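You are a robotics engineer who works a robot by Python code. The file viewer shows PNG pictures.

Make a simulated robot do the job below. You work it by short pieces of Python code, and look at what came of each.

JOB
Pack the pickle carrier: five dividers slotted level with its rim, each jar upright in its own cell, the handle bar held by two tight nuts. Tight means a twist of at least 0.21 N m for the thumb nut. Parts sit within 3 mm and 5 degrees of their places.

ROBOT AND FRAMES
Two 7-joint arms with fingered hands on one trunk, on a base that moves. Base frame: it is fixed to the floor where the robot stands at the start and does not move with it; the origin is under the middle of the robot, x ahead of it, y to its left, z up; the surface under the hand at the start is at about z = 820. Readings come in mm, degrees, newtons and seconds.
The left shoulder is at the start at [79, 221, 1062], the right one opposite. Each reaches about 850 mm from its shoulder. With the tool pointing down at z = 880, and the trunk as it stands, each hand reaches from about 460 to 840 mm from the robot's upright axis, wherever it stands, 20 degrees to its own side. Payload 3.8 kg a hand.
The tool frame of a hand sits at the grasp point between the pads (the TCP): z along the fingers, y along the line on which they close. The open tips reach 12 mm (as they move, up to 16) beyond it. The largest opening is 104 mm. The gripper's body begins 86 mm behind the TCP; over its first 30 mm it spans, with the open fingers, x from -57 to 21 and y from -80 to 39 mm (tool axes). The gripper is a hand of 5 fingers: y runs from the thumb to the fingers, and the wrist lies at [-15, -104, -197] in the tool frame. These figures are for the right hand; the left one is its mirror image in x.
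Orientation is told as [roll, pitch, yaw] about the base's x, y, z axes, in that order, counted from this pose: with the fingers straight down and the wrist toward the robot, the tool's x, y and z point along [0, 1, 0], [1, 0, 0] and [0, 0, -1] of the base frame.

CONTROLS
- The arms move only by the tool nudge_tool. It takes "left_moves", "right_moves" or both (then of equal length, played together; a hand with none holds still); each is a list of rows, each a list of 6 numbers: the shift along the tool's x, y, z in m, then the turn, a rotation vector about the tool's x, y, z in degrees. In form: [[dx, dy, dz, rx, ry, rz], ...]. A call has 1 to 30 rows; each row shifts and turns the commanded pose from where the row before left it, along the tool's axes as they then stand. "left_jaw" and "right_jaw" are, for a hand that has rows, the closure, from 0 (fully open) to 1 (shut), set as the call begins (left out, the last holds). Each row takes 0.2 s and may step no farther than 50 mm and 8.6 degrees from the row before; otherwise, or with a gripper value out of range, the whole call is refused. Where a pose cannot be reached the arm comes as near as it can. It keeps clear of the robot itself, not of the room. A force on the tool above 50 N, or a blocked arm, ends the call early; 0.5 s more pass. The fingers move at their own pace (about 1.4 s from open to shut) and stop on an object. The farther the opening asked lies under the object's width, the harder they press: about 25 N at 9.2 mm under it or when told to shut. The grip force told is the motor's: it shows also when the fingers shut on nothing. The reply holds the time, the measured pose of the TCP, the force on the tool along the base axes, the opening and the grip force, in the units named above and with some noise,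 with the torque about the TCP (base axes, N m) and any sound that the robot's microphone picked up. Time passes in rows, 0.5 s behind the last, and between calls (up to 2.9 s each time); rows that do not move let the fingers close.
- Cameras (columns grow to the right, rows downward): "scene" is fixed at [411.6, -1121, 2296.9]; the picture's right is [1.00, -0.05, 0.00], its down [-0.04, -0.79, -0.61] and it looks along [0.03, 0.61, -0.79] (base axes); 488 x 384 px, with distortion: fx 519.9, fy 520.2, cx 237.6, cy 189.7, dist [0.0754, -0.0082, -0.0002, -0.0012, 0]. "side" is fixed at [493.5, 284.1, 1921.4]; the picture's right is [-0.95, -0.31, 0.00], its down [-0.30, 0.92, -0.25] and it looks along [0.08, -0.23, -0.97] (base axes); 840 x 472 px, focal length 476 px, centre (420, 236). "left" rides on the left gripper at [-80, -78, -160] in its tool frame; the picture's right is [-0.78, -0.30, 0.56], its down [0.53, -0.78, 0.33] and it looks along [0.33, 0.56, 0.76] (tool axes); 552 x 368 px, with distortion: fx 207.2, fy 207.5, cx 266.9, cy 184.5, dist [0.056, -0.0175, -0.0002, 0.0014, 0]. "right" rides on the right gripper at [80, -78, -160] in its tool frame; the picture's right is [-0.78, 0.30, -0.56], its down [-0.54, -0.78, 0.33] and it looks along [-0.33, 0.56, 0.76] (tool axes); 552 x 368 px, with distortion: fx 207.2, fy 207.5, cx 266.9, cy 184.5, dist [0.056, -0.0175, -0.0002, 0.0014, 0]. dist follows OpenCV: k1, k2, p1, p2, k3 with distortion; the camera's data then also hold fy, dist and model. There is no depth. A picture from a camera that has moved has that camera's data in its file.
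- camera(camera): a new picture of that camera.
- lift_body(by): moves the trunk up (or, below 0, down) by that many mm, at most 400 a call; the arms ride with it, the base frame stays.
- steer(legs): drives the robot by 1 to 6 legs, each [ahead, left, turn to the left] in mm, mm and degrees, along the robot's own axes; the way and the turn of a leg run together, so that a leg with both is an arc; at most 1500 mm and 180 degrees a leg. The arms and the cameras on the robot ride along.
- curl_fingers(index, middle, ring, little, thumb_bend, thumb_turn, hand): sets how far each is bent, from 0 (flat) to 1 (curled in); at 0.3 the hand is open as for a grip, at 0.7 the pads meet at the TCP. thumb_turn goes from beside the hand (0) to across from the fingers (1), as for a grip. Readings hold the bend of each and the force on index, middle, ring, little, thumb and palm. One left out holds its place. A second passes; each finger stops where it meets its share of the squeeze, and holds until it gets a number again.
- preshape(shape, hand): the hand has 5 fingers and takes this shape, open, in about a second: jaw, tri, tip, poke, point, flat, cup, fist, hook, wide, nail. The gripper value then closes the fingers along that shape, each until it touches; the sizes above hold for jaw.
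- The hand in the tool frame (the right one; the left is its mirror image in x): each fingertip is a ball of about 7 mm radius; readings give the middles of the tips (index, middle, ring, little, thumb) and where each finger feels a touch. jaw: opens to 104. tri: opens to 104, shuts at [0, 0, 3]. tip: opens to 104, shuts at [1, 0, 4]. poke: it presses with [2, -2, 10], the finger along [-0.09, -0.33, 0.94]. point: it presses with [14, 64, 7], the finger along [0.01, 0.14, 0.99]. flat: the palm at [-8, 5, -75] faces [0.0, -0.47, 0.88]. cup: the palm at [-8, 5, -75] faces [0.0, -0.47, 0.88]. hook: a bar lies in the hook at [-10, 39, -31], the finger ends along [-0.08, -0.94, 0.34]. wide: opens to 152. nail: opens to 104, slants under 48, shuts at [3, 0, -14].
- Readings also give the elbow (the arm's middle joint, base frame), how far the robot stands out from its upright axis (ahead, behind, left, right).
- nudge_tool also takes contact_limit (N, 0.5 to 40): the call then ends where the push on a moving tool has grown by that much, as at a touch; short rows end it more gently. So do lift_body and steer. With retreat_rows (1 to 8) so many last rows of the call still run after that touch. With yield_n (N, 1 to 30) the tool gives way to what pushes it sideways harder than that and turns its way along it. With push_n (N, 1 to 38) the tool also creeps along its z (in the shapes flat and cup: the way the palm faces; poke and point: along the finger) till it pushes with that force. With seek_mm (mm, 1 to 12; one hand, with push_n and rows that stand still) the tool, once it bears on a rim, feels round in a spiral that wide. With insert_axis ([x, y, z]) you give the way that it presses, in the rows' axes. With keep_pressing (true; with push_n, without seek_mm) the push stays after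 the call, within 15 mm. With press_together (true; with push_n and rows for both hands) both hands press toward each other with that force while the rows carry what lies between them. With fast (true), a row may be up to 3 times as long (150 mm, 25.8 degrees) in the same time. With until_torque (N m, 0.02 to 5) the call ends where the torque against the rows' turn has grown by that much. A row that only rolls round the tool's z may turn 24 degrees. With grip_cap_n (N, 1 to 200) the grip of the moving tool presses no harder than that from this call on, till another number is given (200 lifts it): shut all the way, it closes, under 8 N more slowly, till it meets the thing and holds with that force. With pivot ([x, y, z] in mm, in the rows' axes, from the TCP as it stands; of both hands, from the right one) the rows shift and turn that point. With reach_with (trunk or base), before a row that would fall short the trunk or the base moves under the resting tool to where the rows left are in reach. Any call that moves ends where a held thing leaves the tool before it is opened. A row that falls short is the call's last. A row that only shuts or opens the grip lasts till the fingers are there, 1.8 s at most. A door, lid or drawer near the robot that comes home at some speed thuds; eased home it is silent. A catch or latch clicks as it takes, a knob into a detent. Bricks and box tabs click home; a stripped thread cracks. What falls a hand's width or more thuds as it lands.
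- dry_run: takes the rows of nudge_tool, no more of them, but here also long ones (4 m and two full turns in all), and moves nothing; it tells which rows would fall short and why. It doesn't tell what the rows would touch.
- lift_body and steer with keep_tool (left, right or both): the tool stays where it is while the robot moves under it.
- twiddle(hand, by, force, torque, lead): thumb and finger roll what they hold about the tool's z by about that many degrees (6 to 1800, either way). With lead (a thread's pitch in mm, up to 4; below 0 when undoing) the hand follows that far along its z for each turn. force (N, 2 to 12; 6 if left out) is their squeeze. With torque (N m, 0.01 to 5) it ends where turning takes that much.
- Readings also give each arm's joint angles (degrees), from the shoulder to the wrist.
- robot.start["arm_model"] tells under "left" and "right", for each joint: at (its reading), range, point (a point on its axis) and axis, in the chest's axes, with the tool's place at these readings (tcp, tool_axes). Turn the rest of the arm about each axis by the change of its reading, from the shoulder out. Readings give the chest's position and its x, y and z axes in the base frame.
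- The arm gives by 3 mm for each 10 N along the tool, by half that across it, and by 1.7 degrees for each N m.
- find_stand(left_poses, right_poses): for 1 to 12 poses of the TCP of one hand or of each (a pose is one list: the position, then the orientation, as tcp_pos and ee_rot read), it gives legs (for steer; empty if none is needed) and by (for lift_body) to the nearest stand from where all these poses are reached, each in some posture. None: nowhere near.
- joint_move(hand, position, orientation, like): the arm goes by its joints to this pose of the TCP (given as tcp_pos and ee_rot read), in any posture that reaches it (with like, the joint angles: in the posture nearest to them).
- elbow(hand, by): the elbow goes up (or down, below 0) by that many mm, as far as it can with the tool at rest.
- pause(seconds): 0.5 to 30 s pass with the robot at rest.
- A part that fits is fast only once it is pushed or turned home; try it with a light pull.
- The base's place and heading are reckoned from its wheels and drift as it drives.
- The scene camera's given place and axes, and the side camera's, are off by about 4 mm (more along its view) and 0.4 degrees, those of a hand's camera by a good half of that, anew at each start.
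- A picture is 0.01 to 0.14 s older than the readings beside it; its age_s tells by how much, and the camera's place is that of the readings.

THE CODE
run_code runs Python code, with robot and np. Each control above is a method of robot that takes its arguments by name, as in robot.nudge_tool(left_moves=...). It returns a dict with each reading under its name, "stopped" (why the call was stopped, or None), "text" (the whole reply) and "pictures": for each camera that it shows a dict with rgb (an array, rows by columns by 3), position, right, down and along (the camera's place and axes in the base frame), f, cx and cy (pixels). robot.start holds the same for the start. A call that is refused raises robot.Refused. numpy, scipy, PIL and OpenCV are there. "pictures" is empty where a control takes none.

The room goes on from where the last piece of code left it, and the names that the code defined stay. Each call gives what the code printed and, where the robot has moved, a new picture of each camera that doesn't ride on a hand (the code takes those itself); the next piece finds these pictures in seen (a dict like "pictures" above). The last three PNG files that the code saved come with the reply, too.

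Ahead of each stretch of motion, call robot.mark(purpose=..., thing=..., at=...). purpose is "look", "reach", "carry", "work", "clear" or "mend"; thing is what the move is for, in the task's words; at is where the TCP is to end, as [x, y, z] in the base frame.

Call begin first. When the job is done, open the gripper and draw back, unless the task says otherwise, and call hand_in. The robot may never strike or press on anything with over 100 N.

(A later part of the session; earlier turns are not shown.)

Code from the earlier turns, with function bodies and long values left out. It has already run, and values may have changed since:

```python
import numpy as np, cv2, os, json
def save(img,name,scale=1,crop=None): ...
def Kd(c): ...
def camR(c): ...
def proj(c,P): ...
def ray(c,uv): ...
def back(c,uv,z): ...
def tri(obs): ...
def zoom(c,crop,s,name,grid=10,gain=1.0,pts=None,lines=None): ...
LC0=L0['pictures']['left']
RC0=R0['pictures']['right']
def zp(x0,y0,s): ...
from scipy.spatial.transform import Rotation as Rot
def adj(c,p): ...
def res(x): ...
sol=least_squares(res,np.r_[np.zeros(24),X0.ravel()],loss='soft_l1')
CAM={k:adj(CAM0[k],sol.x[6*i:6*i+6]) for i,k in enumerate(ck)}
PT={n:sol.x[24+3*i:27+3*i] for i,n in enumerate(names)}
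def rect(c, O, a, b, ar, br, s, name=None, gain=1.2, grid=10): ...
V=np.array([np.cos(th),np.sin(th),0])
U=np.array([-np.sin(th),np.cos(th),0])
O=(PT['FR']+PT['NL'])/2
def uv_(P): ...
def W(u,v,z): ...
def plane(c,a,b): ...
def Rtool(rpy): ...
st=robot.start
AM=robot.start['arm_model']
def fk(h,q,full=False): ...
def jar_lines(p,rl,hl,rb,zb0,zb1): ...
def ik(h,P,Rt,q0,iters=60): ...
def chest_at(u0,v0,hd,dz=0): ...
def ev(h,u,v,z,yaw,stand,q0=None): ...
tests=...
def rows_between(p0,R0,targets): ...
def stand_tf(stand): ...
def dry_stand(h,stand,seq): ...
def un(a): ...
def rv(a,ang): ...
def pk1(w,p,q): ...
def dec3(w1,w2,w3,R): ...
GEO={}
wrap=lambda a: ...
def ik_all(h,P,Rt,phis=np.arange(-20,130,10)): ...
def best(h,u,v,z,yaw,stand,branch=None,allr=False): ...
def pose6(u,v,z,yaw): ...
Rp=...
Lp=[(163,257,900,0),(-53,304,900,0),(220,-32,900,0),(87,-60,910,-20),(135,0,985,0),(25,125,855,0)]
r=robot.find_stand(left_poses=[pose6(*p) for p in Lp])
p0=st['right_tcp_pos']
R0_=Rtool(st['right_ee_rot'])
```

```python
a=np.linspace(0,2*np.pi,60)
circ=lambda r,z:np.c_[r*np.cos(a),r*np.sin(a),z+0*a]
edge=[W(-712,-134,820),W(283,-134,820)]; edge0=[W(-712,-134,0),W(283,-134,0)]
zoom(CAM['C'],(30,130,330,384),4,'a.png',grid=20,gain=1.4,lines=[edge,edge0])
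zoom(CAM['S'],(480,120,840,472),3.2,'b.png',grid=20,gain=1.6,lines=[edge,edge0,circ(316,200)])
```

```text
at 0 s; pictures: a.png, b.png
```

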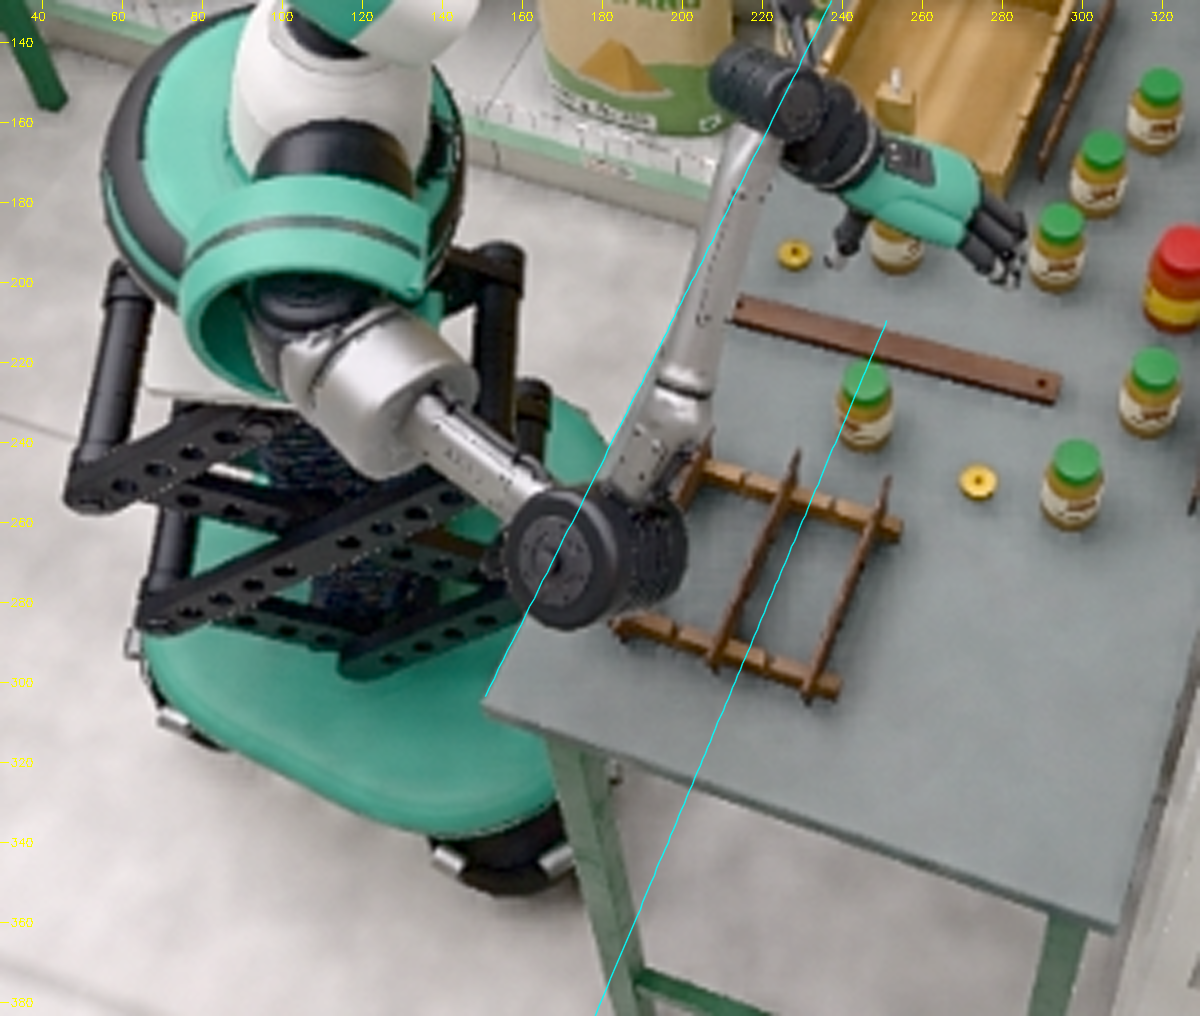

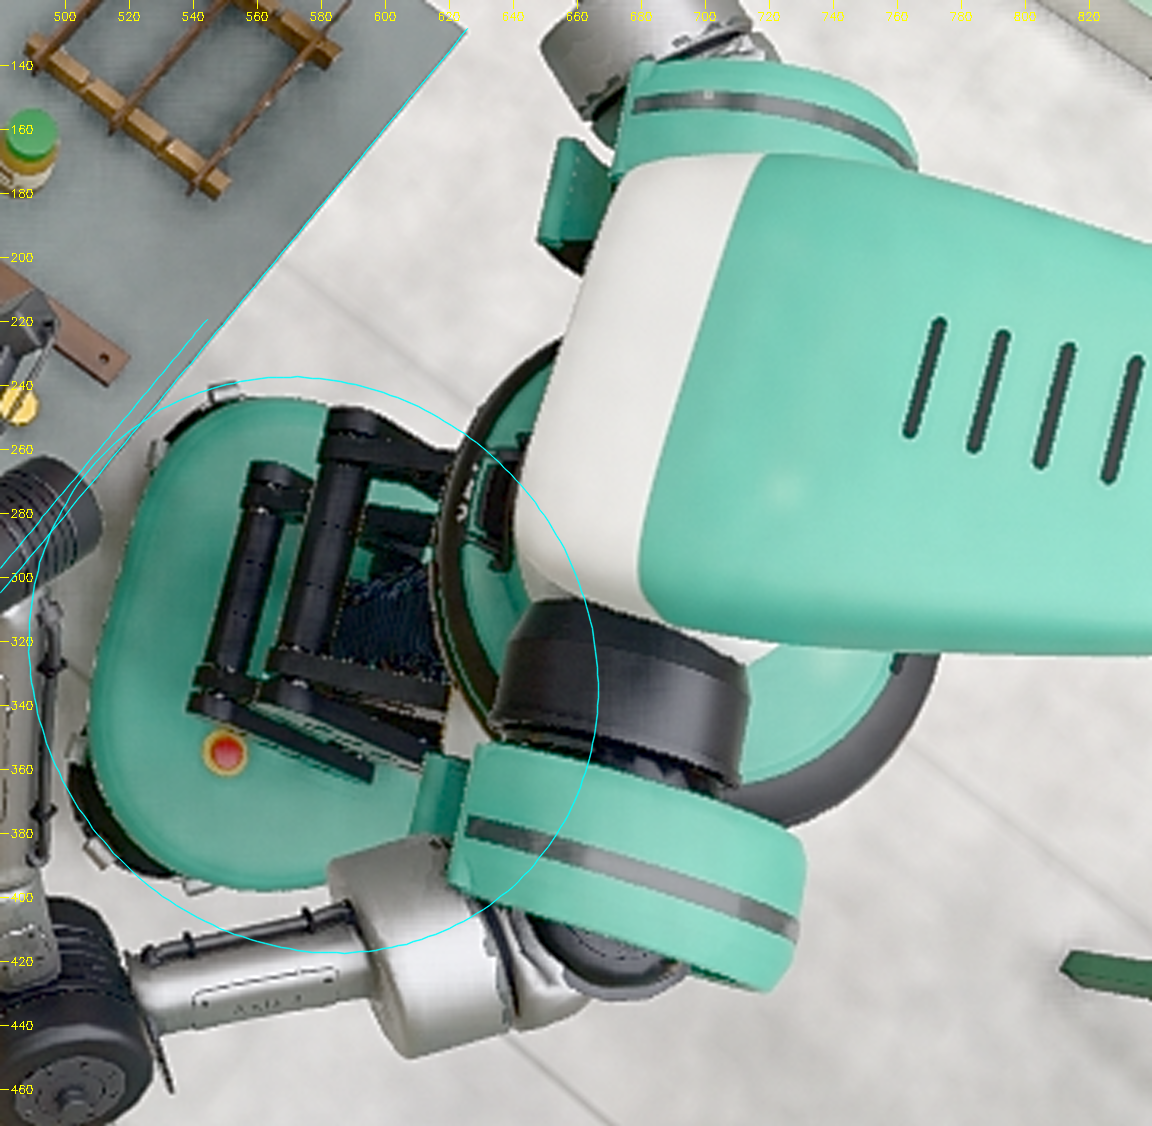

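```python
def chest_at(u0,v0,hd,dz=0):
    a=np.radians(-22.5+hd); Rz=Rot.from_euler('z',a).as_matrix()
    pit=np.radians(max(0,14.07-dz*0.1))
    return W(u0,v0,0)+Rz@np.array([170*np.sin(pit),0,1071.5+dz]),Rz@Rot.from_euler('y',pit).as_matrix()
tests=[('LB','right',-238,333,853,0),('LBup','right',-238,333,930,0),('LA','left',25,125,855,0),('LA','right',25,125,855,0),('insL','right',0,-27,865,0),('insL','right',0,27,865,0),('insL','left',0,-27,865,0),('insL','left',0,27,865,0),
('S3','right',-547,-51,853,0),('S3up','right',-547,-51,950,0),('insS','right',54,0,865,90),('insS','right',-54,0,865,90),
('R3','left',163,257,900,0),('R2','left',-53,304,900,0),('R2up','left',-53,304,980,0),('R4','left',220,-32,900,0),('R4up','left',220,-32,1000,0),('c','left',87,-60,910,0),('c','left',27,-60,900,0),('c','left',-87,-60,910,0),('c','right',27,-60,900,0),('c','right',-27,-60,900,0),('c','right',-87,-60,910,0),('R1','right',-178,273,900,0),
('bar','right',-303,52,825,90),('barput','right',0,0,990,0),('nutB','left',-240,-57,825,-45),('nutB','right',-240,-57,825,45),('nutput','right',-135,0,985,0),('nutput','left',135,0,985,0),('G6','right',-205,27,890,0)]
def show(stand):
    print(stand)
    for n,h,*p in tests:
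        b=best(h,*p,stand,-1)
        cp,cr=chest_at(*stand); g=GEO[h]; d=np.linalg.norm(cr.T@(W(*p[:3])-cp)+cr.T@Rtool([0,0,p[3]-22.5])@g['wt']-g['S'])
        print('  ',n,h,p,'d',int(d),None if b is None else (int(b[0]),b[1].astype(int).tolist(),float(b[2]),b[3].astype(int).tolist(),(min(b[4]),max(b[4])) if b[4] else None))
for sd in [(-220,-385,0,100),(-220,-385,0,200)]: show(sd)
```

```text
(-220, -385, 0, 100)
   LB right [-238, 333, 853, 0] d 604 (90, [83, 2, -92, 39, 58, -52, 49], 25.4, [-424, -46, 1111], (-10, 120))
   LBup right [-238, 333, 930, 0] d 594 (90, [90, 6, -90, 46, 61, -60, 48], 28.8, [-441, -40, 1147], (-10, 120))
   LA left [25, 125, 855, 0] d 374 (10, [12, 10, 2, 117, 10, -88, 3], 26.8, [53, -264, 888], (-20, 120))
   LA right [25, 125, 855, 0] d 585 (80, [76, -23, -91, 51, 37, -77, 81], -0.4, [-298, -89, 1090], None)
   insL right [0, -27, 865, 0] d 483 (70, [67, -14, -91, 89, 27, -102, 97], 8.8, [-340, -87, 1043], (20, 120))
   insL right [0, 27, 865, 0] d 508 (70, [68, -14, -88, 82, 27, -96, 90], 9.5, [-344, -83, 1050], (20, 120))
   insL left [0, -27, 865, 0] d 228 (-20, [-15, -21, 7, 148, -6, -90, -21], -4.3, [-99, -394, 900], None)
   insL left [0, 27, 865, 0] d 277 (-10, [-4, -10, 5, 138, -3, -93, -11], 5.6, [-46, -344, 879], (-20, 120))
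   S3 right [-547, -51, 853, 0] d 245 (-10, [-8, -17, 35, 145, 16, -95, -34], -0.9, [-372, -368, 885], None)
   S3up right [-547, -51, 950, 0] d 216 None
   insS right [54, 0, 865, 90] d 534 (80, [77, -8, -90, 73, 79, -51, -11], 14.7, [-369, -61, 1084], (20, 120))
   insS right [-54, 0, 865, 90] d 461 (80, [75, 13, -88, 96, 78, -52, -10], 36.3, [-479, -57, 1076], (0, 120))
   R3 left [163, 257, 900, 0] d 522 (80, [71, 59, -68, 77, 67, -53, 20], 61.7, [238, -170, 1110], (-20, 120))
   R2 left [-53, 304, 900, 0] d 539 (90, [87, 34, -90, 71, 59, -56, 47], 56.6, [138, -76, 1135], (-20, 120))
   R2up left [-53, 304, 980, 0] d 534 (90, [95, 35, -90, 73, 65, -63, 44], 52.3, [142, -76, 1171], (-20, 120))
   R4 left [220, -32, 900, 0] d 314 (10, [-2, 13, 47, 131, 38, -102, -24], 13.3, [85, -342, 887], (-20, 120))
   R4up left [220, -32, 1000, 0] d 307 (40, [-17, 44, 54, 132, 65, -96, 3], 11.8, [222, -387, 984], (20, 120))
   c left [87, -60, 910, 0] d 206 None
   c left [27, -60, 900, 0] d 188 None
   c left [-87, -60, 910, 0] d 194 None
   c right [27, -60, 900, 0] d 488 (70, [69, -21, -89, 88, 29, -107, 98], 1.8, [-307, -95, 1059], (50, 90))
   c right [-27, -60, 900, 0] d 439 (90, [85, -12, -97, 101, 47, -101, 112], 11.1, [-352, -57, 1122], (10, 120))
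   c right [-87, -60, 910, 0] d 383 (110, [104, -4, -105, 115, 60, -90, 123], 18.9, [-391, -47, 1210], (-10, 120))
   R1 right [-178, 273, 900, 0] d 564 (90, [87, 6, -92, 61, 52, -65, 64], 29.3, [-443, -42, 1131], (0, 120))
   bar right [-303, 52, 825, 90] d 427 (60, [41, 43, -49, 104, 81, -71, -47], 39.6, [-623, -180, 997], (-10, 120))
   barput right [0, 0, 990, 0] d 484 (100, [100, -14, -91, 89, 60, -96, 102], 8.8, [-341, -59, 1199], (60, 120))
   nutB left [-240, -57, 825, -45] d 302 (-20, [-17, -11, -29, 133, -4, -85, -27], 10.8, [-70, -412, 895], (-20, 120))
   nutB right [-240, -57, 825, 45] d 283 (-20, [-19, -12, -22, 137, 1, -87, -34], 6.9, [-370, -421, 897], (-20, 120))
   nutput right [-135, 0, 985, 0] d 370 (110, [110, 11, -99, 118, 66, -89, 109], 25.8, [-468, -51, 1246], (70, 120))
   nutput left [135, 0, 985, 0] d 273 (30, [0, 36, 31, 139, 48, -104, 10], 4.8, [183, -324, 939], (20, 120))
   G6 right [-205, 27, 890, 0] d 347 (90, [85, 27, -98, 123, 41, -90, 99], 20.7, [-547, -63, 1123], (-20, 120))
(-220, -385, 0, 200)
   LB right [-238, 333, 853, 0] d 643 None
   LBup right [-238, 333, 930, 0] d 621 (90, [77, -7, -94, 20, 65, -45, 39], 15.7, [-374, -67, 1203], (-20, 120))
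   LA left [25, 125, 855, 0] d 428 (20, [3, 17, -5, 104, 12, -69, 10], 39.8, [83, -300, 993], (-20, 120))
   LA right [25, 125, 855, 0] d 620 (70, [60, -36, -93, 20, 29, -58, 76], -13.1, [-245, -157, 1160], None)
   insL right [0, -27, 865, 0] d 520 (50, [45, -14, -89, 78, 8, -91, 89], 9.4, [-343, -150, 1075], (0, 100))
   insL right [0, 27, 865, 0] d 545 (60, [53, -15, -91, 69, 16, -84, 89], 8.2, [-337, -126, 1105], (10, 100))
   insL left [0, -27, 865, 0] d 299 (-10, [-27, -11, 6, 134, 1, -69, -13], 10.3, [-52, -448, 1002], (-20, 110))
   insL left [0, 27, 865, 0] d 340 (0, [-16, -1, 3, 125, 2, -72, -3], 19.0, [-1, -396, 982], (-20, 110))
   S3 right [-547, -51, 853, 0] d 315 (10, [-27, -5, 26, 130, 22, -70, -24], 13.7, [-428, -451, 998], (-10, 120))
   S3up right [-547, -51, 950, 0] d 257 (-10, [-10, -18, 34, 143, 14, -95, -35], 1.4, [-368, -369, 988], (-10, 120))
   insS right [54, 0, 865, 90] d 571 (70, [61, -12, -91, 58, 77, -45, -24], 10.6, [-349, -102, 1134], (20, 120))
   insS right [-54, 0, 865, 90] d 503 (70, [58, 10, -88, 83, 72, -47, -21], 33.1, [-463, -95, 1119], (-10, 120))
   R3 left [163, 257, 900, 0] d 556 (60, [43, 44, -39, 64, 51, -51, 8], 62.4, [189, -175, 1124], (-20, 120))
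   R2 left [-53, 304, 900, 0] d 573 (90, [73, 26, -91, 57, 55, -45, 46], 49.3, [103, -82, 1190], (-20, 120))
   R2up left [-53, 304, 980, 0] d 554 (90, [81, 31, -91, 65, 59, -53, 46], 53.6, [124, -82, 1227], (-20, 120))
   R4 left [220, -32, 900, 0] d 358 (10, [-10, 3, 44, 121, 32, -86, -35], 23.2, [36, -372, 981], (-20, 120))
   R4up left [220, -32, 1000, 0] d 322 (20, [-10, 18, 44, 129, 41, -97, -19], 15.1, [110, -369, 1000], (-20, 120))
   c left [87, -60, 910, 0] d 264 (0, [-23, -12, 27, 141, 17, -82, -27], 2.9, [-49, -435, 996], (-10, 120))
   c left [27, -60, 900, 0] d 254 (-10, [-30, -16, 13, 143, 6, -75, -22], 0.9, [-75, -460, 1012], (-10, 120))
   c left [-87, -60, 910, 0] d 255 (-20, [-33, -8, -15, 143, -18, -74, 3], 1.0, [-48, -480, 1015], (-20, 110))
   c right [27, -60, 900, 0] d 518 (50, [46, -19, -90, 78, 9, -98, 91], 3.8, [-317, -153, 1087], (20, 80))
   c right [-27, -60, 900, 0] d 471 (60, [53, -9, -95, 93, 17, -99, 98], 14.4, [-368, -119, 1099], (-10, 110))
   c right [-87, -60, 910, 0] d 418 (90, [78, -2, -110, 107, 39, -92, 118], 20.7, [-401, -63, 1200], (-20, 120))
   R1 right [-178, 273, 900, 0] d 596 (80, [70, -1, -88, 44, 42, -55, 60], 21.8, [-405, -70, 1175], (0, 120))
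   bar right [-303, 52, 825, 90] d 483 (70, [42, 41, -66, 89, 87, -56, -58], 54.7, [-612, -178, 1101], (-20, 120))
   barput right [0, 0, 990, 0] d 496 (70, [68, -14, -88, 85, 31, -99, 93], 9.3, [-343, -87, 1170], (20, 120))
   nutB left [-240, -57, 825, -45] d 370 (0, [-13, 9, -34, 118, 7, -66, -11], 25.9, [31, -388, 982], (-20, 120))
   nutB right [-240, -57, 825, 45] d 355 (-10, [-22, 1, -21, 122, 9, -67, -28], 22.4, [-434, -428, 990], (-20, 120))
   nutput right [-135, 0, 985, 0] d 388 (110, [101, 7, -113, 114, 55, -80, 116], 29.6, [-447, -55, 1314], (-10, 120))
   nutput left [135, 0, 985, 0] d 297 (-10, [4, -9, 35, 134, 12, -102, -31], 9.7, [-25, -299, 983], (-20, 120))
   G6 right [-205, 27, 890, 0] d 393 (80, [66, 26, -100, 113, 25, -83, 97], 31.2, [-541, -95, 1155], (-20, 120))
at 0 s; pictures: none, as the robot has not moved
```

```python
def snap(name,n=4):
    ps=[robot.camera(camera=name) for _ in range(n)]
    cs=[p['pictures'][name] for p in ps]; c=dict(cs[0])
    c['rgb']=np.round(np.mean([x['rgb'].astype(np.float32) for x in cs],0)).astype(np.uint8)
    for k in('position','right','down','along'): c[k]=np.mean([x[k] for x in cs],0)
    c['pstd']=np.std([x['position'] for x in cs],0); c['astd']=np.degrees(np.std([x['along'] for x in cs],0))
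    c['keys']=list(ps[0].keys())
    return c
for nm in('left','right','side','scene'):
    c=snap(nm,6); print(nm,c['position'],c['pstd'],c['astd'],c['keys']); globals()['A0_'+nm]=c
r=robot.mark(purpose='reach',thing='long divider',at=[float(x) for x in W(-238,333,853)]); print(r)
```

```text
left [ 469.5   78.  1250.1] [0.00000000e+00 0.00000000e+00 2.27373675e-13] [0. 0. 0.] ['stopped', 'text', 'taken', 'pictures']
right [ 436.2 -146.7 1274.7] [0.00000000e+00 2.84217094e-14 0.00000000e+00] [0. 0. 0.] ['stopped', 'text', 'taken', 'pictures']
side [ 493.5  284.1 1921.4] [0.00000000e+00 5.68434189e-14 2.27373675e-13] [7.9513867e-16 0.0000000e+00 0.0000000e+00] ['stopped', 'text', 'taken', 'pictures']
scene [  411.6 -1121.   2296.9] [5.68434189e-14 0.00000000e+00 0.00000000e+00] [1.98784668e-16 0.00000000e+00 0.00000000e+00] ['stopped', 'text', 'taken', 'pictures']
{'pictures': {}}
at 0 s; pictures: none, as the robot has not moved
```

```python
LAST=dict(robot.start)
def upd(r):
    for k,v in r.items():
        if k not in('pictures','text','stopped'): LAST[k]=v
    return r
tgt=W(-205,-420,0)[:2]-np.array([0.9,1.5]); t=np.radians(-20.4)
Vm=np.array([[np.sin(t)/t,-(1-np.cos(t))/t],[(1-np.cos(t))/t,np.sin(t)/t]])
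al=np.linalg.solve(Vm,tgt); print(tgt,al)
r=upd(robot.steer(legs=[[float(al[0]),float(al[1]),-20.4]])); print(r['text'])
L1=snap('left'); R1=snap('right')
save(L1['rgb'],'a.png',2); save(R1['rgb'],'b.png',2)
```

```text
[104.90925166 166.85102637] [ 74.09521013 183.7609756 ]
t: 2.0
left_tcp_pos: [673.1, 132.5, 1090.8]
left_ee_rot: [0.0, 0.0, -20.1]
left_wrist_force: [-0.6, -0.2, 1.1]
left_moment: [-0.03, 0.03, 0.02]
left_grip_width: 103.9
left_grip_force: 0.1
left_shape: jaw
left_bend: [0.3, 0.3, 0.3, 0.3, 0.3, 0.97]
left_finger forces: [0.0, 0.0, 0.0, 0.0, 0.0, 0.0]
left_fingertips: [[-5.9, 57.9, 3.0], [10.6, 59.2, 4.1], [28.1, 59.9, -0.1], [42.5, 56.4, -19.1], [-0.3, -60.2, 2.3]]
left_joint angles: [96.0, 34.0, -39.1, 103.3, 56.3, -115.2, 44.8]
left_elbow: [541.1, 404.4, 1044.9]
right_tcp_pos: [508.1, -216.8, 1114.6]
right_ee_rot: [-0.1, 0.1, -20.1]
right_wrist_force: [0.6, 0.0, -0.3]
right_moment: [0.02, 0.03, 0.02]
right_grip_width: 103.6
right_grip_force: 0.0
right_shape: jaw
right_bend: [0.3, 0.3, 0.3, 0.3, 0.3, 0.97]
right_finger forces: [0.1, 0.1, 0.0, 0.0, 0.0, 0.1]
right_fingertips: [[5.2, 57.5, 3.2], [-11.1, 58.8, 3.6], [-28.7, 59.1, -0.1], [-43.3, 57.3, -19.3], [-0.1, -59.1, 1.5]]
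right_joint angles: [100.9, 49.2, -39.9, 107.4, -110.3, 112.8, -137.2]
right_elbow: [222.5, -329.5, 1074.9]
trunk travel left (down, up): [-150.0, 306.0]
robot x, y, heading: [101.2, 174.5, -19.9]
stands out: [625.0, 365.0, 449.0, 509.0]
chest position: [141.3, 158.3, 1072.2]
chest axes: [[0.9113, -0.332, -0.2435], [0.342, 0.9397, -0.0009], [0.2291, -0.0825, 0.9699]]
at 2 s; pictures: scene, side, a.png, b.png
```

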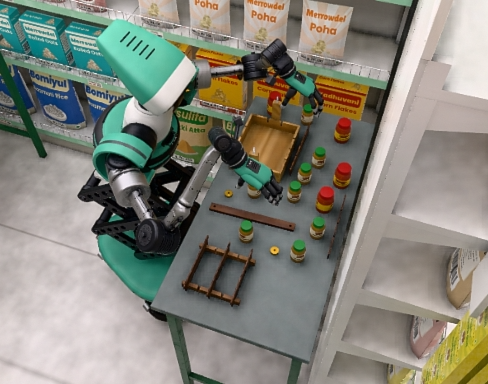

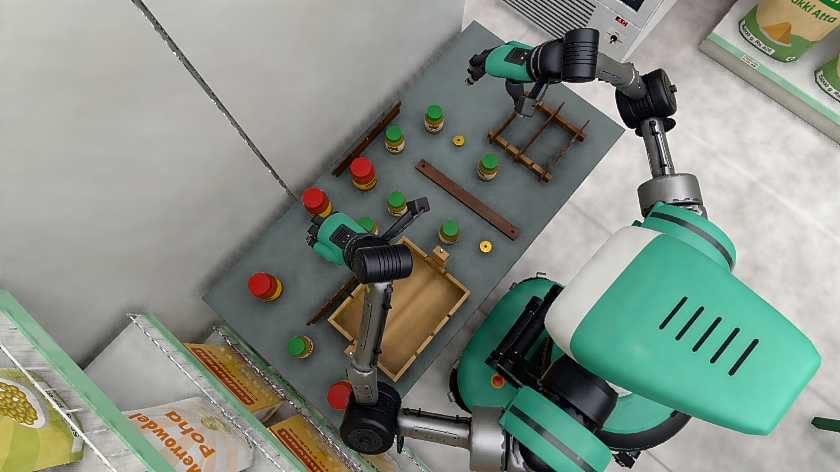

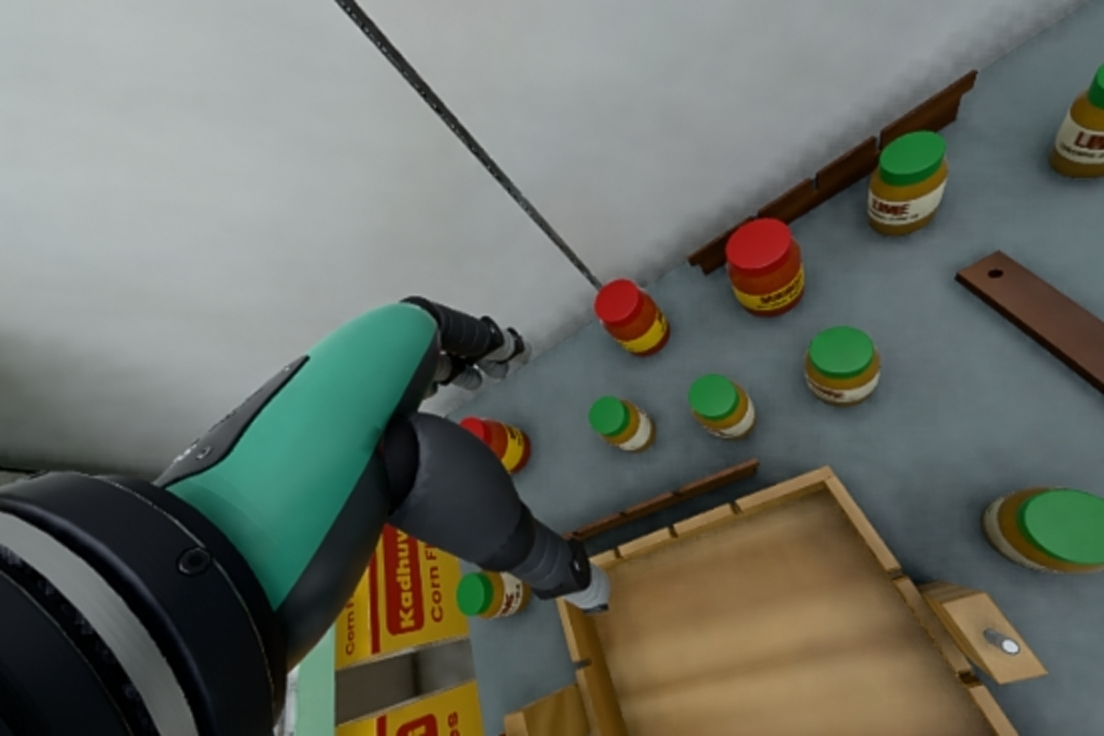

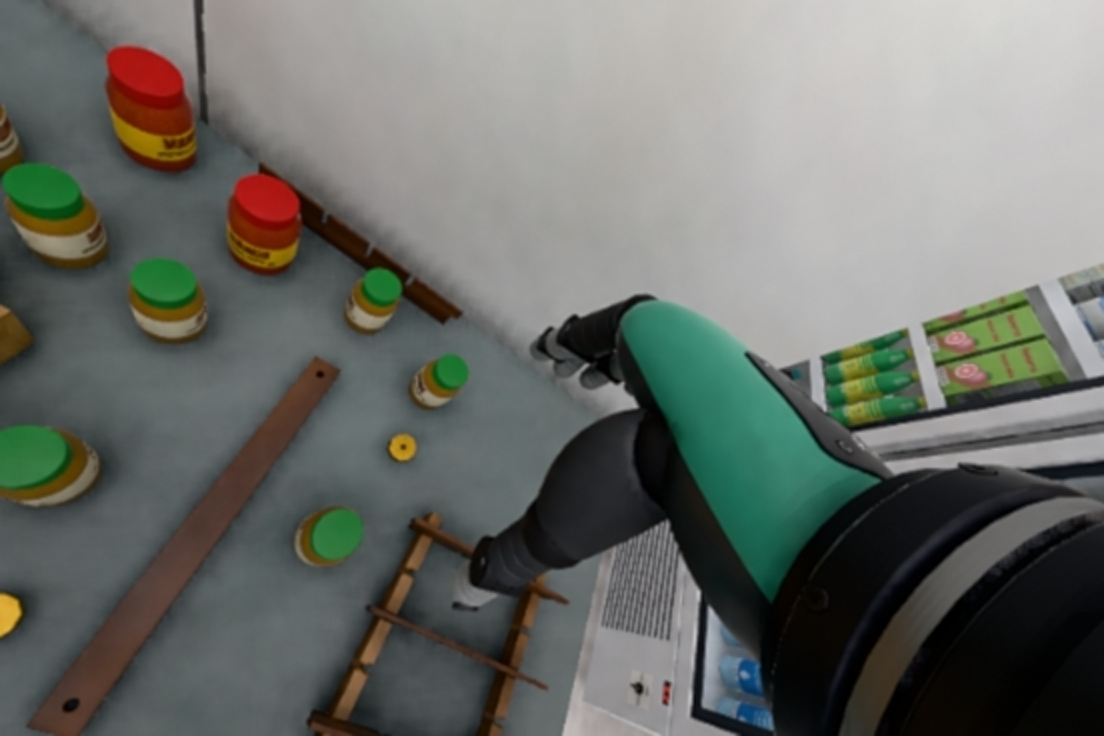

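```python
from scipy.ndimage import map_coordinates, gaussian_filter
def Wv(P):
    P=np.atleast_2d(np.array(P,float)); return np.c_[O[0]+P[:,0]*U[0]+P[:,1]*V[0],O[1]+P[:,0]*U[1]+P[:,1]*V[1],P[:,2]]
def toUV(P):
    P=np.atleast_2d(np.array(P,float)); return np.c_[(P-O)@U,(P-O)@V,P[:,2]]
def seg(a,b,step=5,trim=2.5):
    a=np.array(a,float); b=np.array(b,float); L=np.linalg.norm(b-a); d=(b-a)/L
    n=max(1,int((L-2*trim)/step)+1); t=np.linspace(trim,L-trim,n) if n>1 else np.array([L/2])
    return a+t[:,None]*d,np.tile(d,(n,1))
def find_edges(c,P,T,rng=2.5,minstr=6):
    if 'f32' not in c: c['f32']=gaussian_filter(c['rgb'].astype(np.float32),(0.5,0.5,0))
    img=c['f32']; uv=proj(c,P); t=proj(c,P+T*0.5)-uv; t/=np.linalg.norm(t,axis=1,keepdims=True)+1e-12
    n=np.c_[-t[:,1],t[:,0]]; H,Wd=img.shape[:2]
    ok=(uv[:,0]>5)&(uv[:,0]<Wd-6)&(uv[:,1]>5)&(uv[:,1]<H-6)
    s=np.arange(-rng-.75,rng+.76,0.25); prof=0
    for o in(-1,0,1):
        X=uv[:,None,:]+s[None,:,None]*n[:,None,:]+o*t[:,None,:]
        prof=prof+np.stack([map_coordinates(img[...,k],[X[...,1],X[...,0]],order=3,mode='nearest',prefilter=False) for k in range(3)],-1)/3
    g=np.linalg.norm(prof[:,4:]-prof[:,:-4],axis=2); sc=s[2:-2]
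    i=np.argmax(g,1); ok&=(i>0)&(i<len(sc)-1); i=np.clip(i,1,len(sc)-2); j=np.arange(len(i))
    a,b,d=g[j,i-1],g[j,i],g[j,i+1]; off=sc[i]+0.25*0.5*(a-d)/(a-2*b+d-1e-9)
    ok&=b>minstr
    if 'mask' in c:
        ok&=~c['mask'][np.clip(uv[:,1].astype(int),0,H-1),np.clip(uv[:,0].astype(int),0,Wd-1)]
    return uv+off[:,None]*n,n,ok,b
def lid_pts(cpos,x,y,ztop,r,hl,n=28):
    a=np.linspace(0,2*np.pi,n,endpoint=False); e=np.c_[np.cos(a),np.sin(a),0*a]; T=np.c_[-np.sin(a),np.cos(a),0*a]
    P=np.array([x,y,ztop])+r*e
    f=np.einsum('ij,ij->i',e,cpos-P)/np.maximum(np.hypot(cpos[0]-x,cpos[1]-y),1e-6)
    return P,T,f
def box_pts(bx):
    # bx: du,dv,dyaw,z,ho_u,ho_v,wall
    du,dv,dy,z,a,b,w=bx; out=[]
    su=[-54,0,54]; sv=[-27,27]
    def add(p,q): out.append(seg(list(p)+[z],list(q)+[z]))
    for sg in(1,-1):
        for bb,aa in((b,a),(b-w,a-w)):
            br=[-aa,-58,-50,-4,4,50,58,aa]
            for i in range(0,8,2):
                P=np.linspace([br[i]+4,sg*bb,z],[br[i+1]-4,sg*bb,z],7); out.append((P,np.tile([1.,0,0],(7,1))))
            for lo,hi in((-bb,-31),(31,bb)):
                P=np.linspace([sg*aa,lo+4,z],[sg*aa,hi-4,z],8); out.append((P,np.tile([0,1.,0],(8,1))))
    P=np.vstack([o[0] for o in out]); T=np.vstack([o[1] for o in out])
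    R=Rot.from_euler('z',dy,degrees=True).as_matrix(); P=P@R.T+[du,dv,0]; T=T@R.T
    return Wv(P),T[:,:1]*U+T[:,1:2]*V
def handmask(h):
    m=np.zeros((368,552),np.uint8)
    poly=np.array([[0,232],[80,232],[150,165],[180,148],[208,143],[270,162],[270,188],[240,200],[228,208],[262,250],[310,285],[310,312],[260,300],[195,272],[150,340],[145,368],[0,368]])
    if h=='right': poly=np.array([[552,228],[445,232],[380,168],[330,140],[262,160],[262,190],[300,200],[298,208],[265,250],[222,282],[222,310],[270,298],[335,266],[378,340],[378,368],[552,368]])
    cv2.fillPoly(m,[poly],1); return m>0
HM={h:handmask(h) for h in('left','right')}
def rectpts(cx,cy,ang,hl,hw,z):
    d=np.array([np.cos(ang),np.sin(ang),0]); e=np.array([-d[1],d[0],0]); c=np.array([cx,cy,z]); P=[];T=[]
    for sg in(1,-1):
        for t in np.linspace(-.95,.95,24): P.append(c+d*hl*t+sg*e*hw); T.append(d)
        for t in np.linspace(-.7,.7,6): P.append(c+e*hw*t+sg*d*hl); T.append(e)
    return np.array(P),np.array(T)
S1c=snap('side'); C1c=snap('scene')
for c,h in((A0_left,'left'),(A0_right,'right'),(L1,'left'),(R1,'right')): c['mask']=HM[h]
JN=['G%d'%i for i in range(1,9)]+['R%d'%i for i in range(1,5)]
pics=[('S',A0_side),('C',A0_scene),('L',A0_left),('R',A0_right),('L',L1),('R',R1),('S',S1c),('C',C1c)]
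print(L1['position'],R1['position'])
for h,c in(('left',L1),('right',R1)):
    Rt=Rtool(LAST[h+'_ee_rot']); print(h,Rt.T@(c['position']-np.array(LAST[h+'_tcp_pos'])))
def overlay(c,name,s=2,crop=None,extra=[]):
    Ls=list(extra)
    for n in JN:
        if n in PT: Ls+=jar_lines(PT[n],18 if n[0]=='G' else 24,11,22,820,874)[:1]
    Ls.append(Wv([(-126,-99,871),(126,-99,871),(126,99,871),(-126,99,871),(-126,-99,871)]))
    H,Wd=c['rgb'].shape[:2]
    return zoom(c,crop or (0,0,Wd,H),s,name,grid=20,lines=Ls)
overlay(adj(L1,sol.x[6:12]*0),'a.png',2.5); overlay(R1,'b.png',2.5)
```

```text
[ 571.9   84.4 1250.9] [ 464.8 -113.9 1275.5]
left [ -79.94879462  -78.506307   -160.1       ]
right [  81.47161793  -76.30607123 -160.90950552]
at 2 s; pictures: a.png, b.png
```

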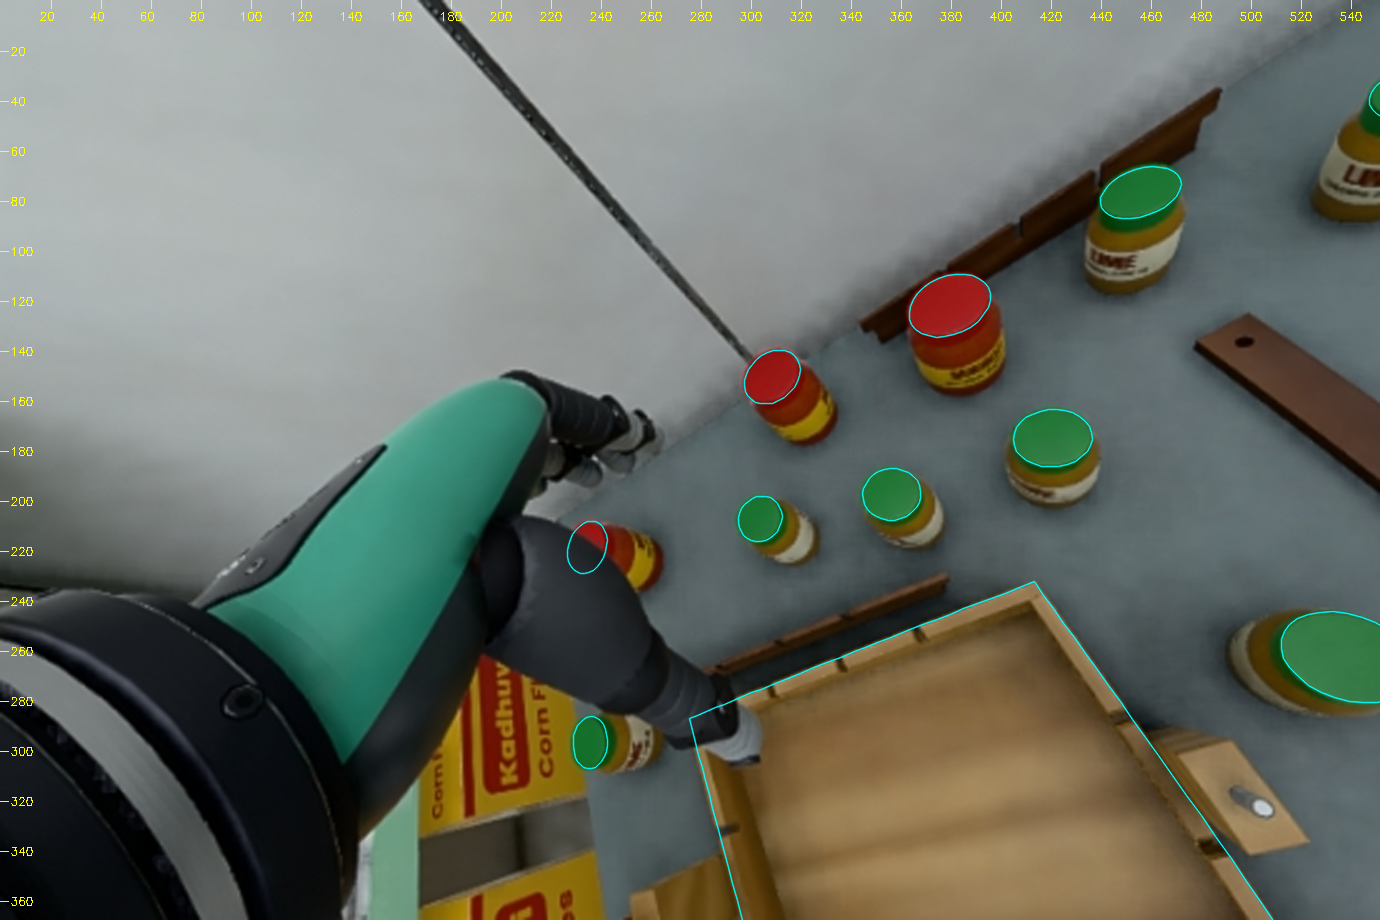

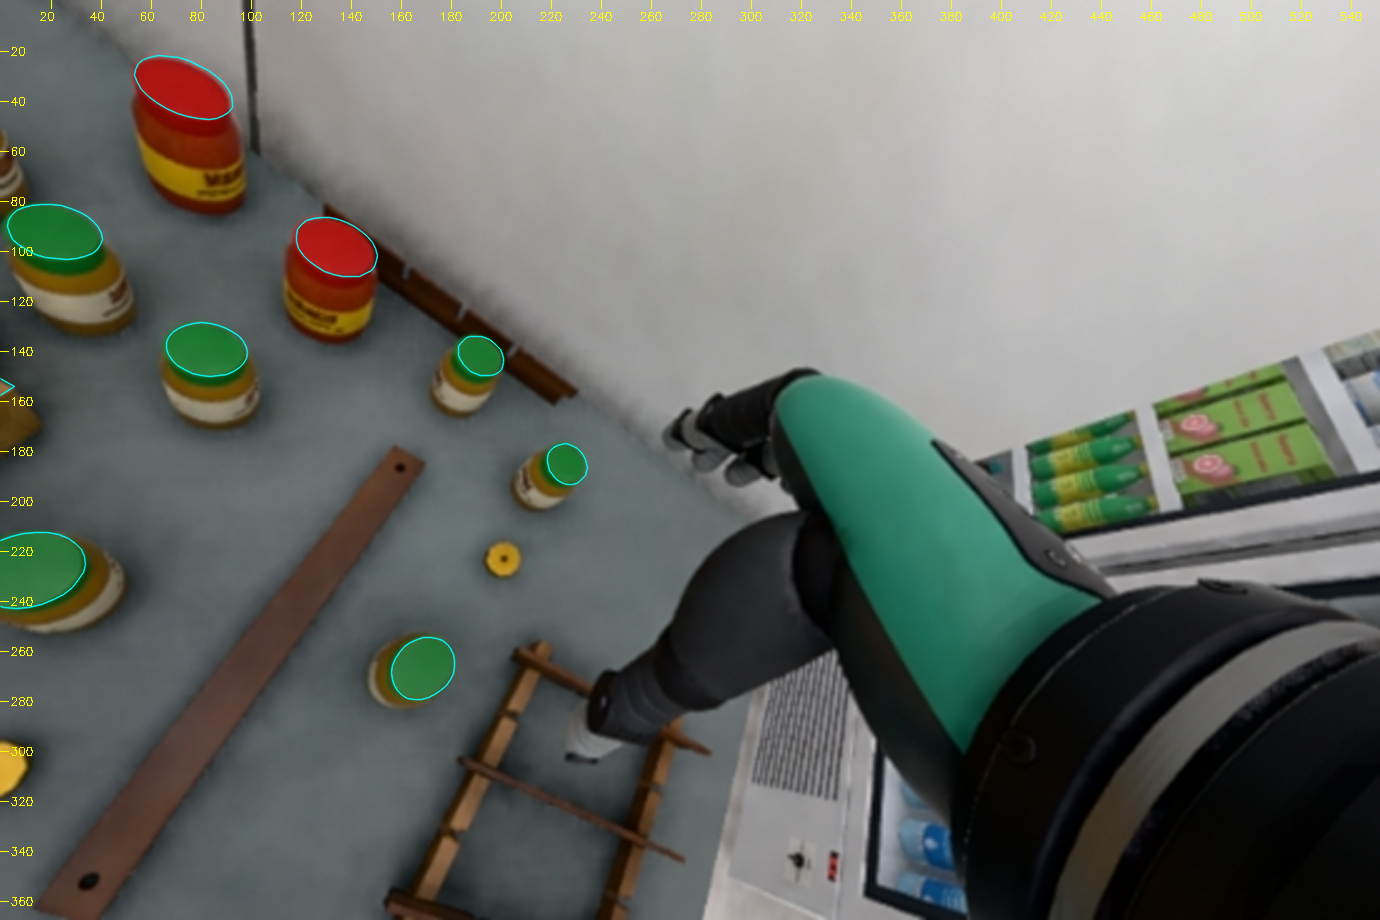

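```python
def chest(): return np.array(LAST['chest position']),np.array(LAST['chest axes']).T
def sols(h,u,v,z,yaw,branch=-1,R=None):
    cp,cr=chest(); r=ik_all(h,cr.T@(W(u,v,z)-cp),cr.T@(Rtool([0,0,yaw-22.5]) if R is None else R))
    return [(int(x[0]),np.round(x[1]).astype(int).tolist(),round(float(x[2]),1),uv_(cp+cr@x[3]).astype(int).tolist()) for x in r if np.sign(x[1][5])==branch and x[2]>0]
def jpath(h,q1,n=11):
    cp,cr=chest(); q0=np.array(LAST[h+'_joint angles'])
    for t in np.linspace(0,1,n):
        P,Rt,pts,_=fk(h,q0+(np.array(q1)-q0)*t,True)
        print(round(t,1),'tcp',uv_(cp+cr@P),'wrist',uv_(cp+cr@pts[5]),'elb',uv_(cp+cr@pts[3]))
print(uv_(LAST['right_tcp_pos']),uv_(LAST['left_tcp_pos']),uv_(LAST['left_elbow']))
for s_ in sols('right',-260,230,1000,0): print(s_)
print()
for s_ in sols('right',-238,333,853,0): print(s_)
q1=[s_ for s_ in sols('right',-260,230,1000,0) if s_[0]==70][0][1]; jpath('right',q1)
```

```text
[-406.9   99.1 1114.6] [ -21.   117.8 1090.8] [ 179.7 -108.2 1044.9]
(-10, [74, -23, 3, 84, -25, -106, 2], 0.1, [-296, -93, 952])
(0, [74, -16, -5, 84, -15, -108, 8], 6.9, [-326, -82, 947])
(10, [75, -9, -11, 84, -5, -109, 14], 5.8, [-357, -72, 947])
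(20, [77, -2, -18, 84, 5, -109, 21], 5.8, [-387, -64, 953])
(30, [79, 4, -26, 84, 15, -108, 28], 6.9, [-417, -58, 964])
(40, [83, 10, -33, 84, 24, -106, 34], 9.0, [-445, -54, 980])
(50, [87, 16, -41, 84, 34, -103, 40], 12.0, [-469, -52, 1000])
(60, [92, 21, -50, 84, 42, -99, 45], 15.9, [-491, -53, 1024])
(70, [99, 25, -60, 84, 51, -95, 49], 20.5, [-508, -55, 1051])
(80, [106, 28, -70, 84, 58, -89, 53], 25.6, [-520, -60, 1081])
(90, [114, 30, -81, 84, 66, -84, 56], 31.2, [-528, -66, 1111])
(100, [122, 30, -92, 84, 73, -78, 58], 37.1, [-530, -75, 1142])
(110, [130, 29, -103, 84, 81, -72, 59], 40.4, [-527, -85, 1172])
(120, [137, 27, -114, 84, 88, -65, 60], 32.8, [-518, -96, 1201])

(-20, [77, -23, 15, 49, -29, -73, 7], 0.4, [-303, -85, 963])
(-10, [76, -18, 6, 49, -21, -75, 10], 4.7, [-319, -80, 957])
(0, [76, -14, -4, 49, -13, -76, 14], 9.1, [-336, -75, 955])
(10, [76, -10, -12, 49, -5, -77, 18], 13.5, [-353, -70, 955])
(20, [78, -5, -21, 49, 4, -77, 22], 17.7, [-370, -65, 959])
(30, [80, -1, -30, 49, 12, -76, 26], 21.6, [-386, -60, 965])
(40, [82, 2, -39, 49, 20, -75, 30], 25.3, [-400, -56, 975])
(50, [85, 5, -48, 49, 28, -73, 34], 28.5, [-413, -51, 986])
(60, [89, 8, -58, 49, 36, -71, 38], 31.1, [-424, -48, 1000])
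(70, [93, 10, -67, 49, 45, -69, 41], 33.2, [-432, -45, 1016])
(80, [97, 12, -77, 49, 53, -66, 44], 34.5, [-437, -43, 1033])
(90, [101, 12, -87, 49, 61, -63, 46], 35.1, [-439, -42, 1051])
(100, [106, 12, -97, 49, 69, -59, 48], 35.0, [-439, -42, 1068])
(110, [110, 11, -107, 49, 77, -55, 49], 34.1, [-435, -43, 1086])
(120, [114, 9, -116, 49, 86, -51, 50], 30.6, [-429, -44, 1102])
0.0 tcp [-406.9   98.9 1117.3] wrist [-426.3   -4.5 1314.7] elb [-619.4 -120.3 1074.4]
0.1 tcp [-291.5   98.1 1139.7] wrist [-414.2   13.1 1306.4] elb [-609.6 -111.5 1072.5]
0.2 tcp [-203.5   74.3 1202.3] wrist [-401.2   29.9 1297.2] elb [-599.5 -103.3 1070.5]
0.3 tcp [-164.2   62.2 1290.5] wrist [-387.2   45.7 1287.2] elb [-589.   -95.5 1068.5]
0.4 tcp [-172.1   87.9 1371.8] wrist [-372.5   60.4 1276.3] elb [-578.2  -88.2 1066.4]
0.5 tcp [-207.7  153.6 1411.1] wrist [-357.1   74.1 1264.8] elb [-567.1  -81.4 1064.3]
0.6 tcp [-246.2  236.8 1388.5] wrist [-341.1   86.5 1252.5] elb [-555.7  -75.1 1062.2]
0.7 tcp [-269.8  303.5 1308.4] wrist [-324.6   97.8 1239.7] elb [-544.1  -69.4 1060. ]
0.8 tcp [-274.3  326.9 1195.9] wrist [-307.7  107.8 1226.4] elb [-532.3  -64.2 1057.8]
0.9 tcp [-266.7  298.  1084. ] wrist [-290.5  116.6 1212.6] elb [-520.2  -59.6 1055.6]
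1.0 tcp [-259.2  227.2 1000.5] wrist [-273.2  124.  1198.5] elb [-508.   -55.5 1053.4]
at 2 s; pictures: none, as the robot has not moved
```

```python
# camera in tool frame (nominal), from the start readings
Rr=Rtool([0,0,0]).T@camR(RC0).T; Rl=Rtool([0,0,0]).T@camR(LC0).T
Mx=np.diag([-1,1,1.]); Rm=Rot.from_matrix([Rr,Mx@Rl@Mx]).mean().as_matrix()
CT={'right':(np.array([80,-78.3,-159.7]),Rm),'left':(np.array([-80,-78.3,-159.7]),Mx@Rm@Mx)}
def tool_from_cam(h,c):
    Rt=camR(c).T@CT[h][1].T; return np.array(c['position'])-Rt@CT[h][0],Rt
B0=Rtool([0,0,0])
def rpy(R): return Rot.from_matrix(R@B0.T).as_euler('xyz',degrees=True)
def RT(yaw=0,pitch=0,roll=0):
    # in the table's axes: roll about V, pitch about U, yaw about z
    return Rot.from_euler('z',-22.5,degrees=True).as_matrix()@Rtool([roll,pitch,yaw])
def rpyT(R): return rpy(Rot.from_euler('z',22.5,degrees=True).as_matrix()@R)
CMD={}
for h,c in(('left',L1),('right',R1)):
    p,R=tool_from_cam(h,c); print(h,p,rpy(R),LAST[h+'_tcp_pos'],LAST[h+'_ee_rot'])
    CMD[h]=[(p+np.array(LAST[h+'_tcp_pos']))/2,Rtool([0,0,-20.07])]
def path(h,wps,vmax=45,rmax=8,n=None,blend=40,ease=True,start=None):
    # wps: list of (P,R); corners rounded, eased speed
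    p0,R0=start or CMD[h]
    Ps=[np.array(p0,float)]+[np.array(w[0],float) for w in wps]; Rs=[R0]+[w[1] for w in wps]
    pts=[]; par=[]
    N=len(Ps)
    def lin(s):
        i=min(int(s),N-2); t=s-i; return Ps[i]*(1-t)+Ps[i+1]*t
    def rot(s):
        i=min(int(s),N-2); t=s-i
        return Rs[i]@Rot.from_rotvec(t*Rot.from_matrix(Rs[i].T@Rs[i+1]).as_rotvec()).as_matrix()
    Ls=[np.linalg.norm(Ps[i+1]-Ps[i]) for i in range(N-1)]
    bl=blend if np.ndim(blend) else [blend]*(N-2)
    ss=np.linspace(0,N-1,(N-1)*80+1); PP=np.array([lin(s) for s in ss])
    for i in range(1,N-1):
        if Ls[i-1]<1e-6 or Ls[i]<1e-6 or bl[i-1]<=0: continue
        a=min(bl[i-1]/Ls[i-1],0.5 if i>1 else 0.9); b=min(bl[i-1]/Ls[i],0.5 if i<N-2 else 0.9)
        m=(ss>i-a)&(ss<i+b); t=np.where(ss[m]<i,0.5*(ss[m]-(i-a))/a,0.5+0.5*(ss[m]-i)/b)[:,None]
        PP[m]=(1-t)**2*lin(i-a)+2*t*(1-t)*Ps[i]+t**2*lin(i+b)
    RR=[rot(s) for s in ss]
    d=np.array([max(np.linalg.norm(PP[k+1]-PP[k])/vmax,np.degrees(Rot.from_matrix(RR[k].T@RR[k+1]).magnitude())/rmax,1e-9) for k in range(len(ss)-1)])
    cum=np.r_[0,np.cumsum(d)]; tot=cum[-1]
    def prof(n):
        w=np.ones(n)
        if ease and n>=4: w[0]=.5; w[-1]=.3; w[-2]=.7
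        elif ease and n>1: w[-1]=.6
        return w
    if n is None:
        n=1
        while prof(n).sum()<tot: n+=1
    w=np.cumsum(prof(n)); w=w/w[-1]*tot; out=[]
    for x in w:
        s=np.interp(x,cum,ss); out.append((np.array([np.interp(x,cum,PP[:,k]) for k in range(3)]),rot(s)))
    out[-1]=(Ps[-1],Rs[-1])
    return out
def brief(r,hs):
    for h in hs:
        print(h,'t',r['t'],'tcp',uv_(r[h+'_tcp_pos']),'cmd',uv_(CMD[h][0]),'rot',np.round(rpyT(Rtool(r[h+'_ee_rot'])),1),'F',r[h+'_wrist_force'],'M',r[h+'_moment'],'w',r[h+'_grip_width'],'g',r[h+'_grip_force'],'ff',r[h+'_finger forces'],'\n   q',r[h+'_joint angles'],'elbow',uv_(r[h+'_elbow']),'stopped',r['stopped'])
    known=set(robot.start)|{'pictures','text'}
    ex={k:v for k,v in r.items() if k not in known}
    if ex: print('   extra',ex)
def play(tr,quiet=False,check=True,**kw):
    # tr: {hand: list of poses}
    args={}; n=max(len(t) for t in tr.values())
    for h,t in tr.items():
        t=list(t)+[t[-1]]*(n-len(t)); args[h+'_moves']=[[float(x) for x in row] for row in rows_between(*CMD[h],t)]
    if check:
        d=robot.dry_run(**args)
        if 'fall short' in d['text']: raise RuntimeError(d['text'])
    r=upd(robot.nudge_tool(**args,**kw))
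    for h,t in tr.items():
        if r['stopped'] is None and 'push_n' not in kw and 'yield_n' not in kw: CMD[h]=[np.array(t[-1][0]),t[-1][1]]
        else: CMD[h]=list(meas(h))
    if not quiet: brief(r,tr)
    return r
def meas(h):
    c=robot.camera(camera=h)['pictures'][h]; return tool_from_cam(h,c)
def go(h,wps,jaw=None,vmax=45,rmax=8,n=None,blend=40,hold=0,ease=True,**kw):
    t=path(h,wps,vmax,rmax,n,blend,ease); t+= [t[-1]]*hold
    if jaw is not None: kw[h+'_jaw']=jaw
    return play({h:t},**kw)
def mark(purpose,thing,p): robot.mark(purpose=purpose,thing=thing,at=[round(float(x),1) for x in p])
mark('reach','long divider behind the carrier',W(16.5,125.3,855))
r=upd(robot.preshape(shape='tri',hand='left')); print(r['left_fingertips'],r['left_bend'])
r=go('left',[(W(16.5,126,915),RT())],jaw=0.85)
print(r['left_fingertips'],r['left_bend'])
L2=snap('left'); p,R=tool_from_cam('left',L2); print(uv_(p),rpyT(R))
overlay(L2,'a.png',2.5)
```

```text
left [ 672.76169645  132.83942762 1091.16421803] [ 1.93109833e-02  4.59578232e-02 -2.00285162e+01] [673.1, 132.5, 1090.8] [0.0, 0.0, -20.1]
right [ 510.77756659 -215.64265479 1115.5954173 ] [  0.03385309   0.11537213 -19.98232457] [508.1, -216.8, 1114.6] [-0.1, 0.1, -20.1]
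[[-8.9, 58.4, 3.0], [8.7, 58.6, 4.0], [24.6, -7.9, -52.1], [35.6, -8.9, -57.5], [-0.3, -60.2, 2.3]] [0.31, 0.3, 0.94, 0.93, 0.3, 0.97]
left t 4.8 tcp [ 14.9 123.5 913.8] cmd [ 16.5 126.  915. ] rot [ 0.1 -0.1  0.3] F [0.5, -0.1, -0.3] M [-0.03, -0.01, 0.0] w 16.2 g 0.0 ff [0.0, 0.1, 0.0, 0.1, 0.0, 0.0] 
   q [77.4, 55.3, -51.0, 116.4, 54.8, -87.0, 47.8] elbow [ 257.1 -190.4  997.3] stopped None
   extra {"left joints allow a turn about the tool's z of": [190.0, -150.0]}
[[-8.4, 11.8, 3.7], [9.9, 13.1, 2.6], [24.8, -7.2, -56.3], [35.7, -7.8, -63.3], [0.6, -13.5, 2.1]] [0.67, 0.66, 0.95, 0.97, 0.63, 1.0]
[ 15.7 124.9 913.5] [ 0.05460637 -0.16926152  0.2517199 ]
at 5 s; pictures: scene, side, a.png
```

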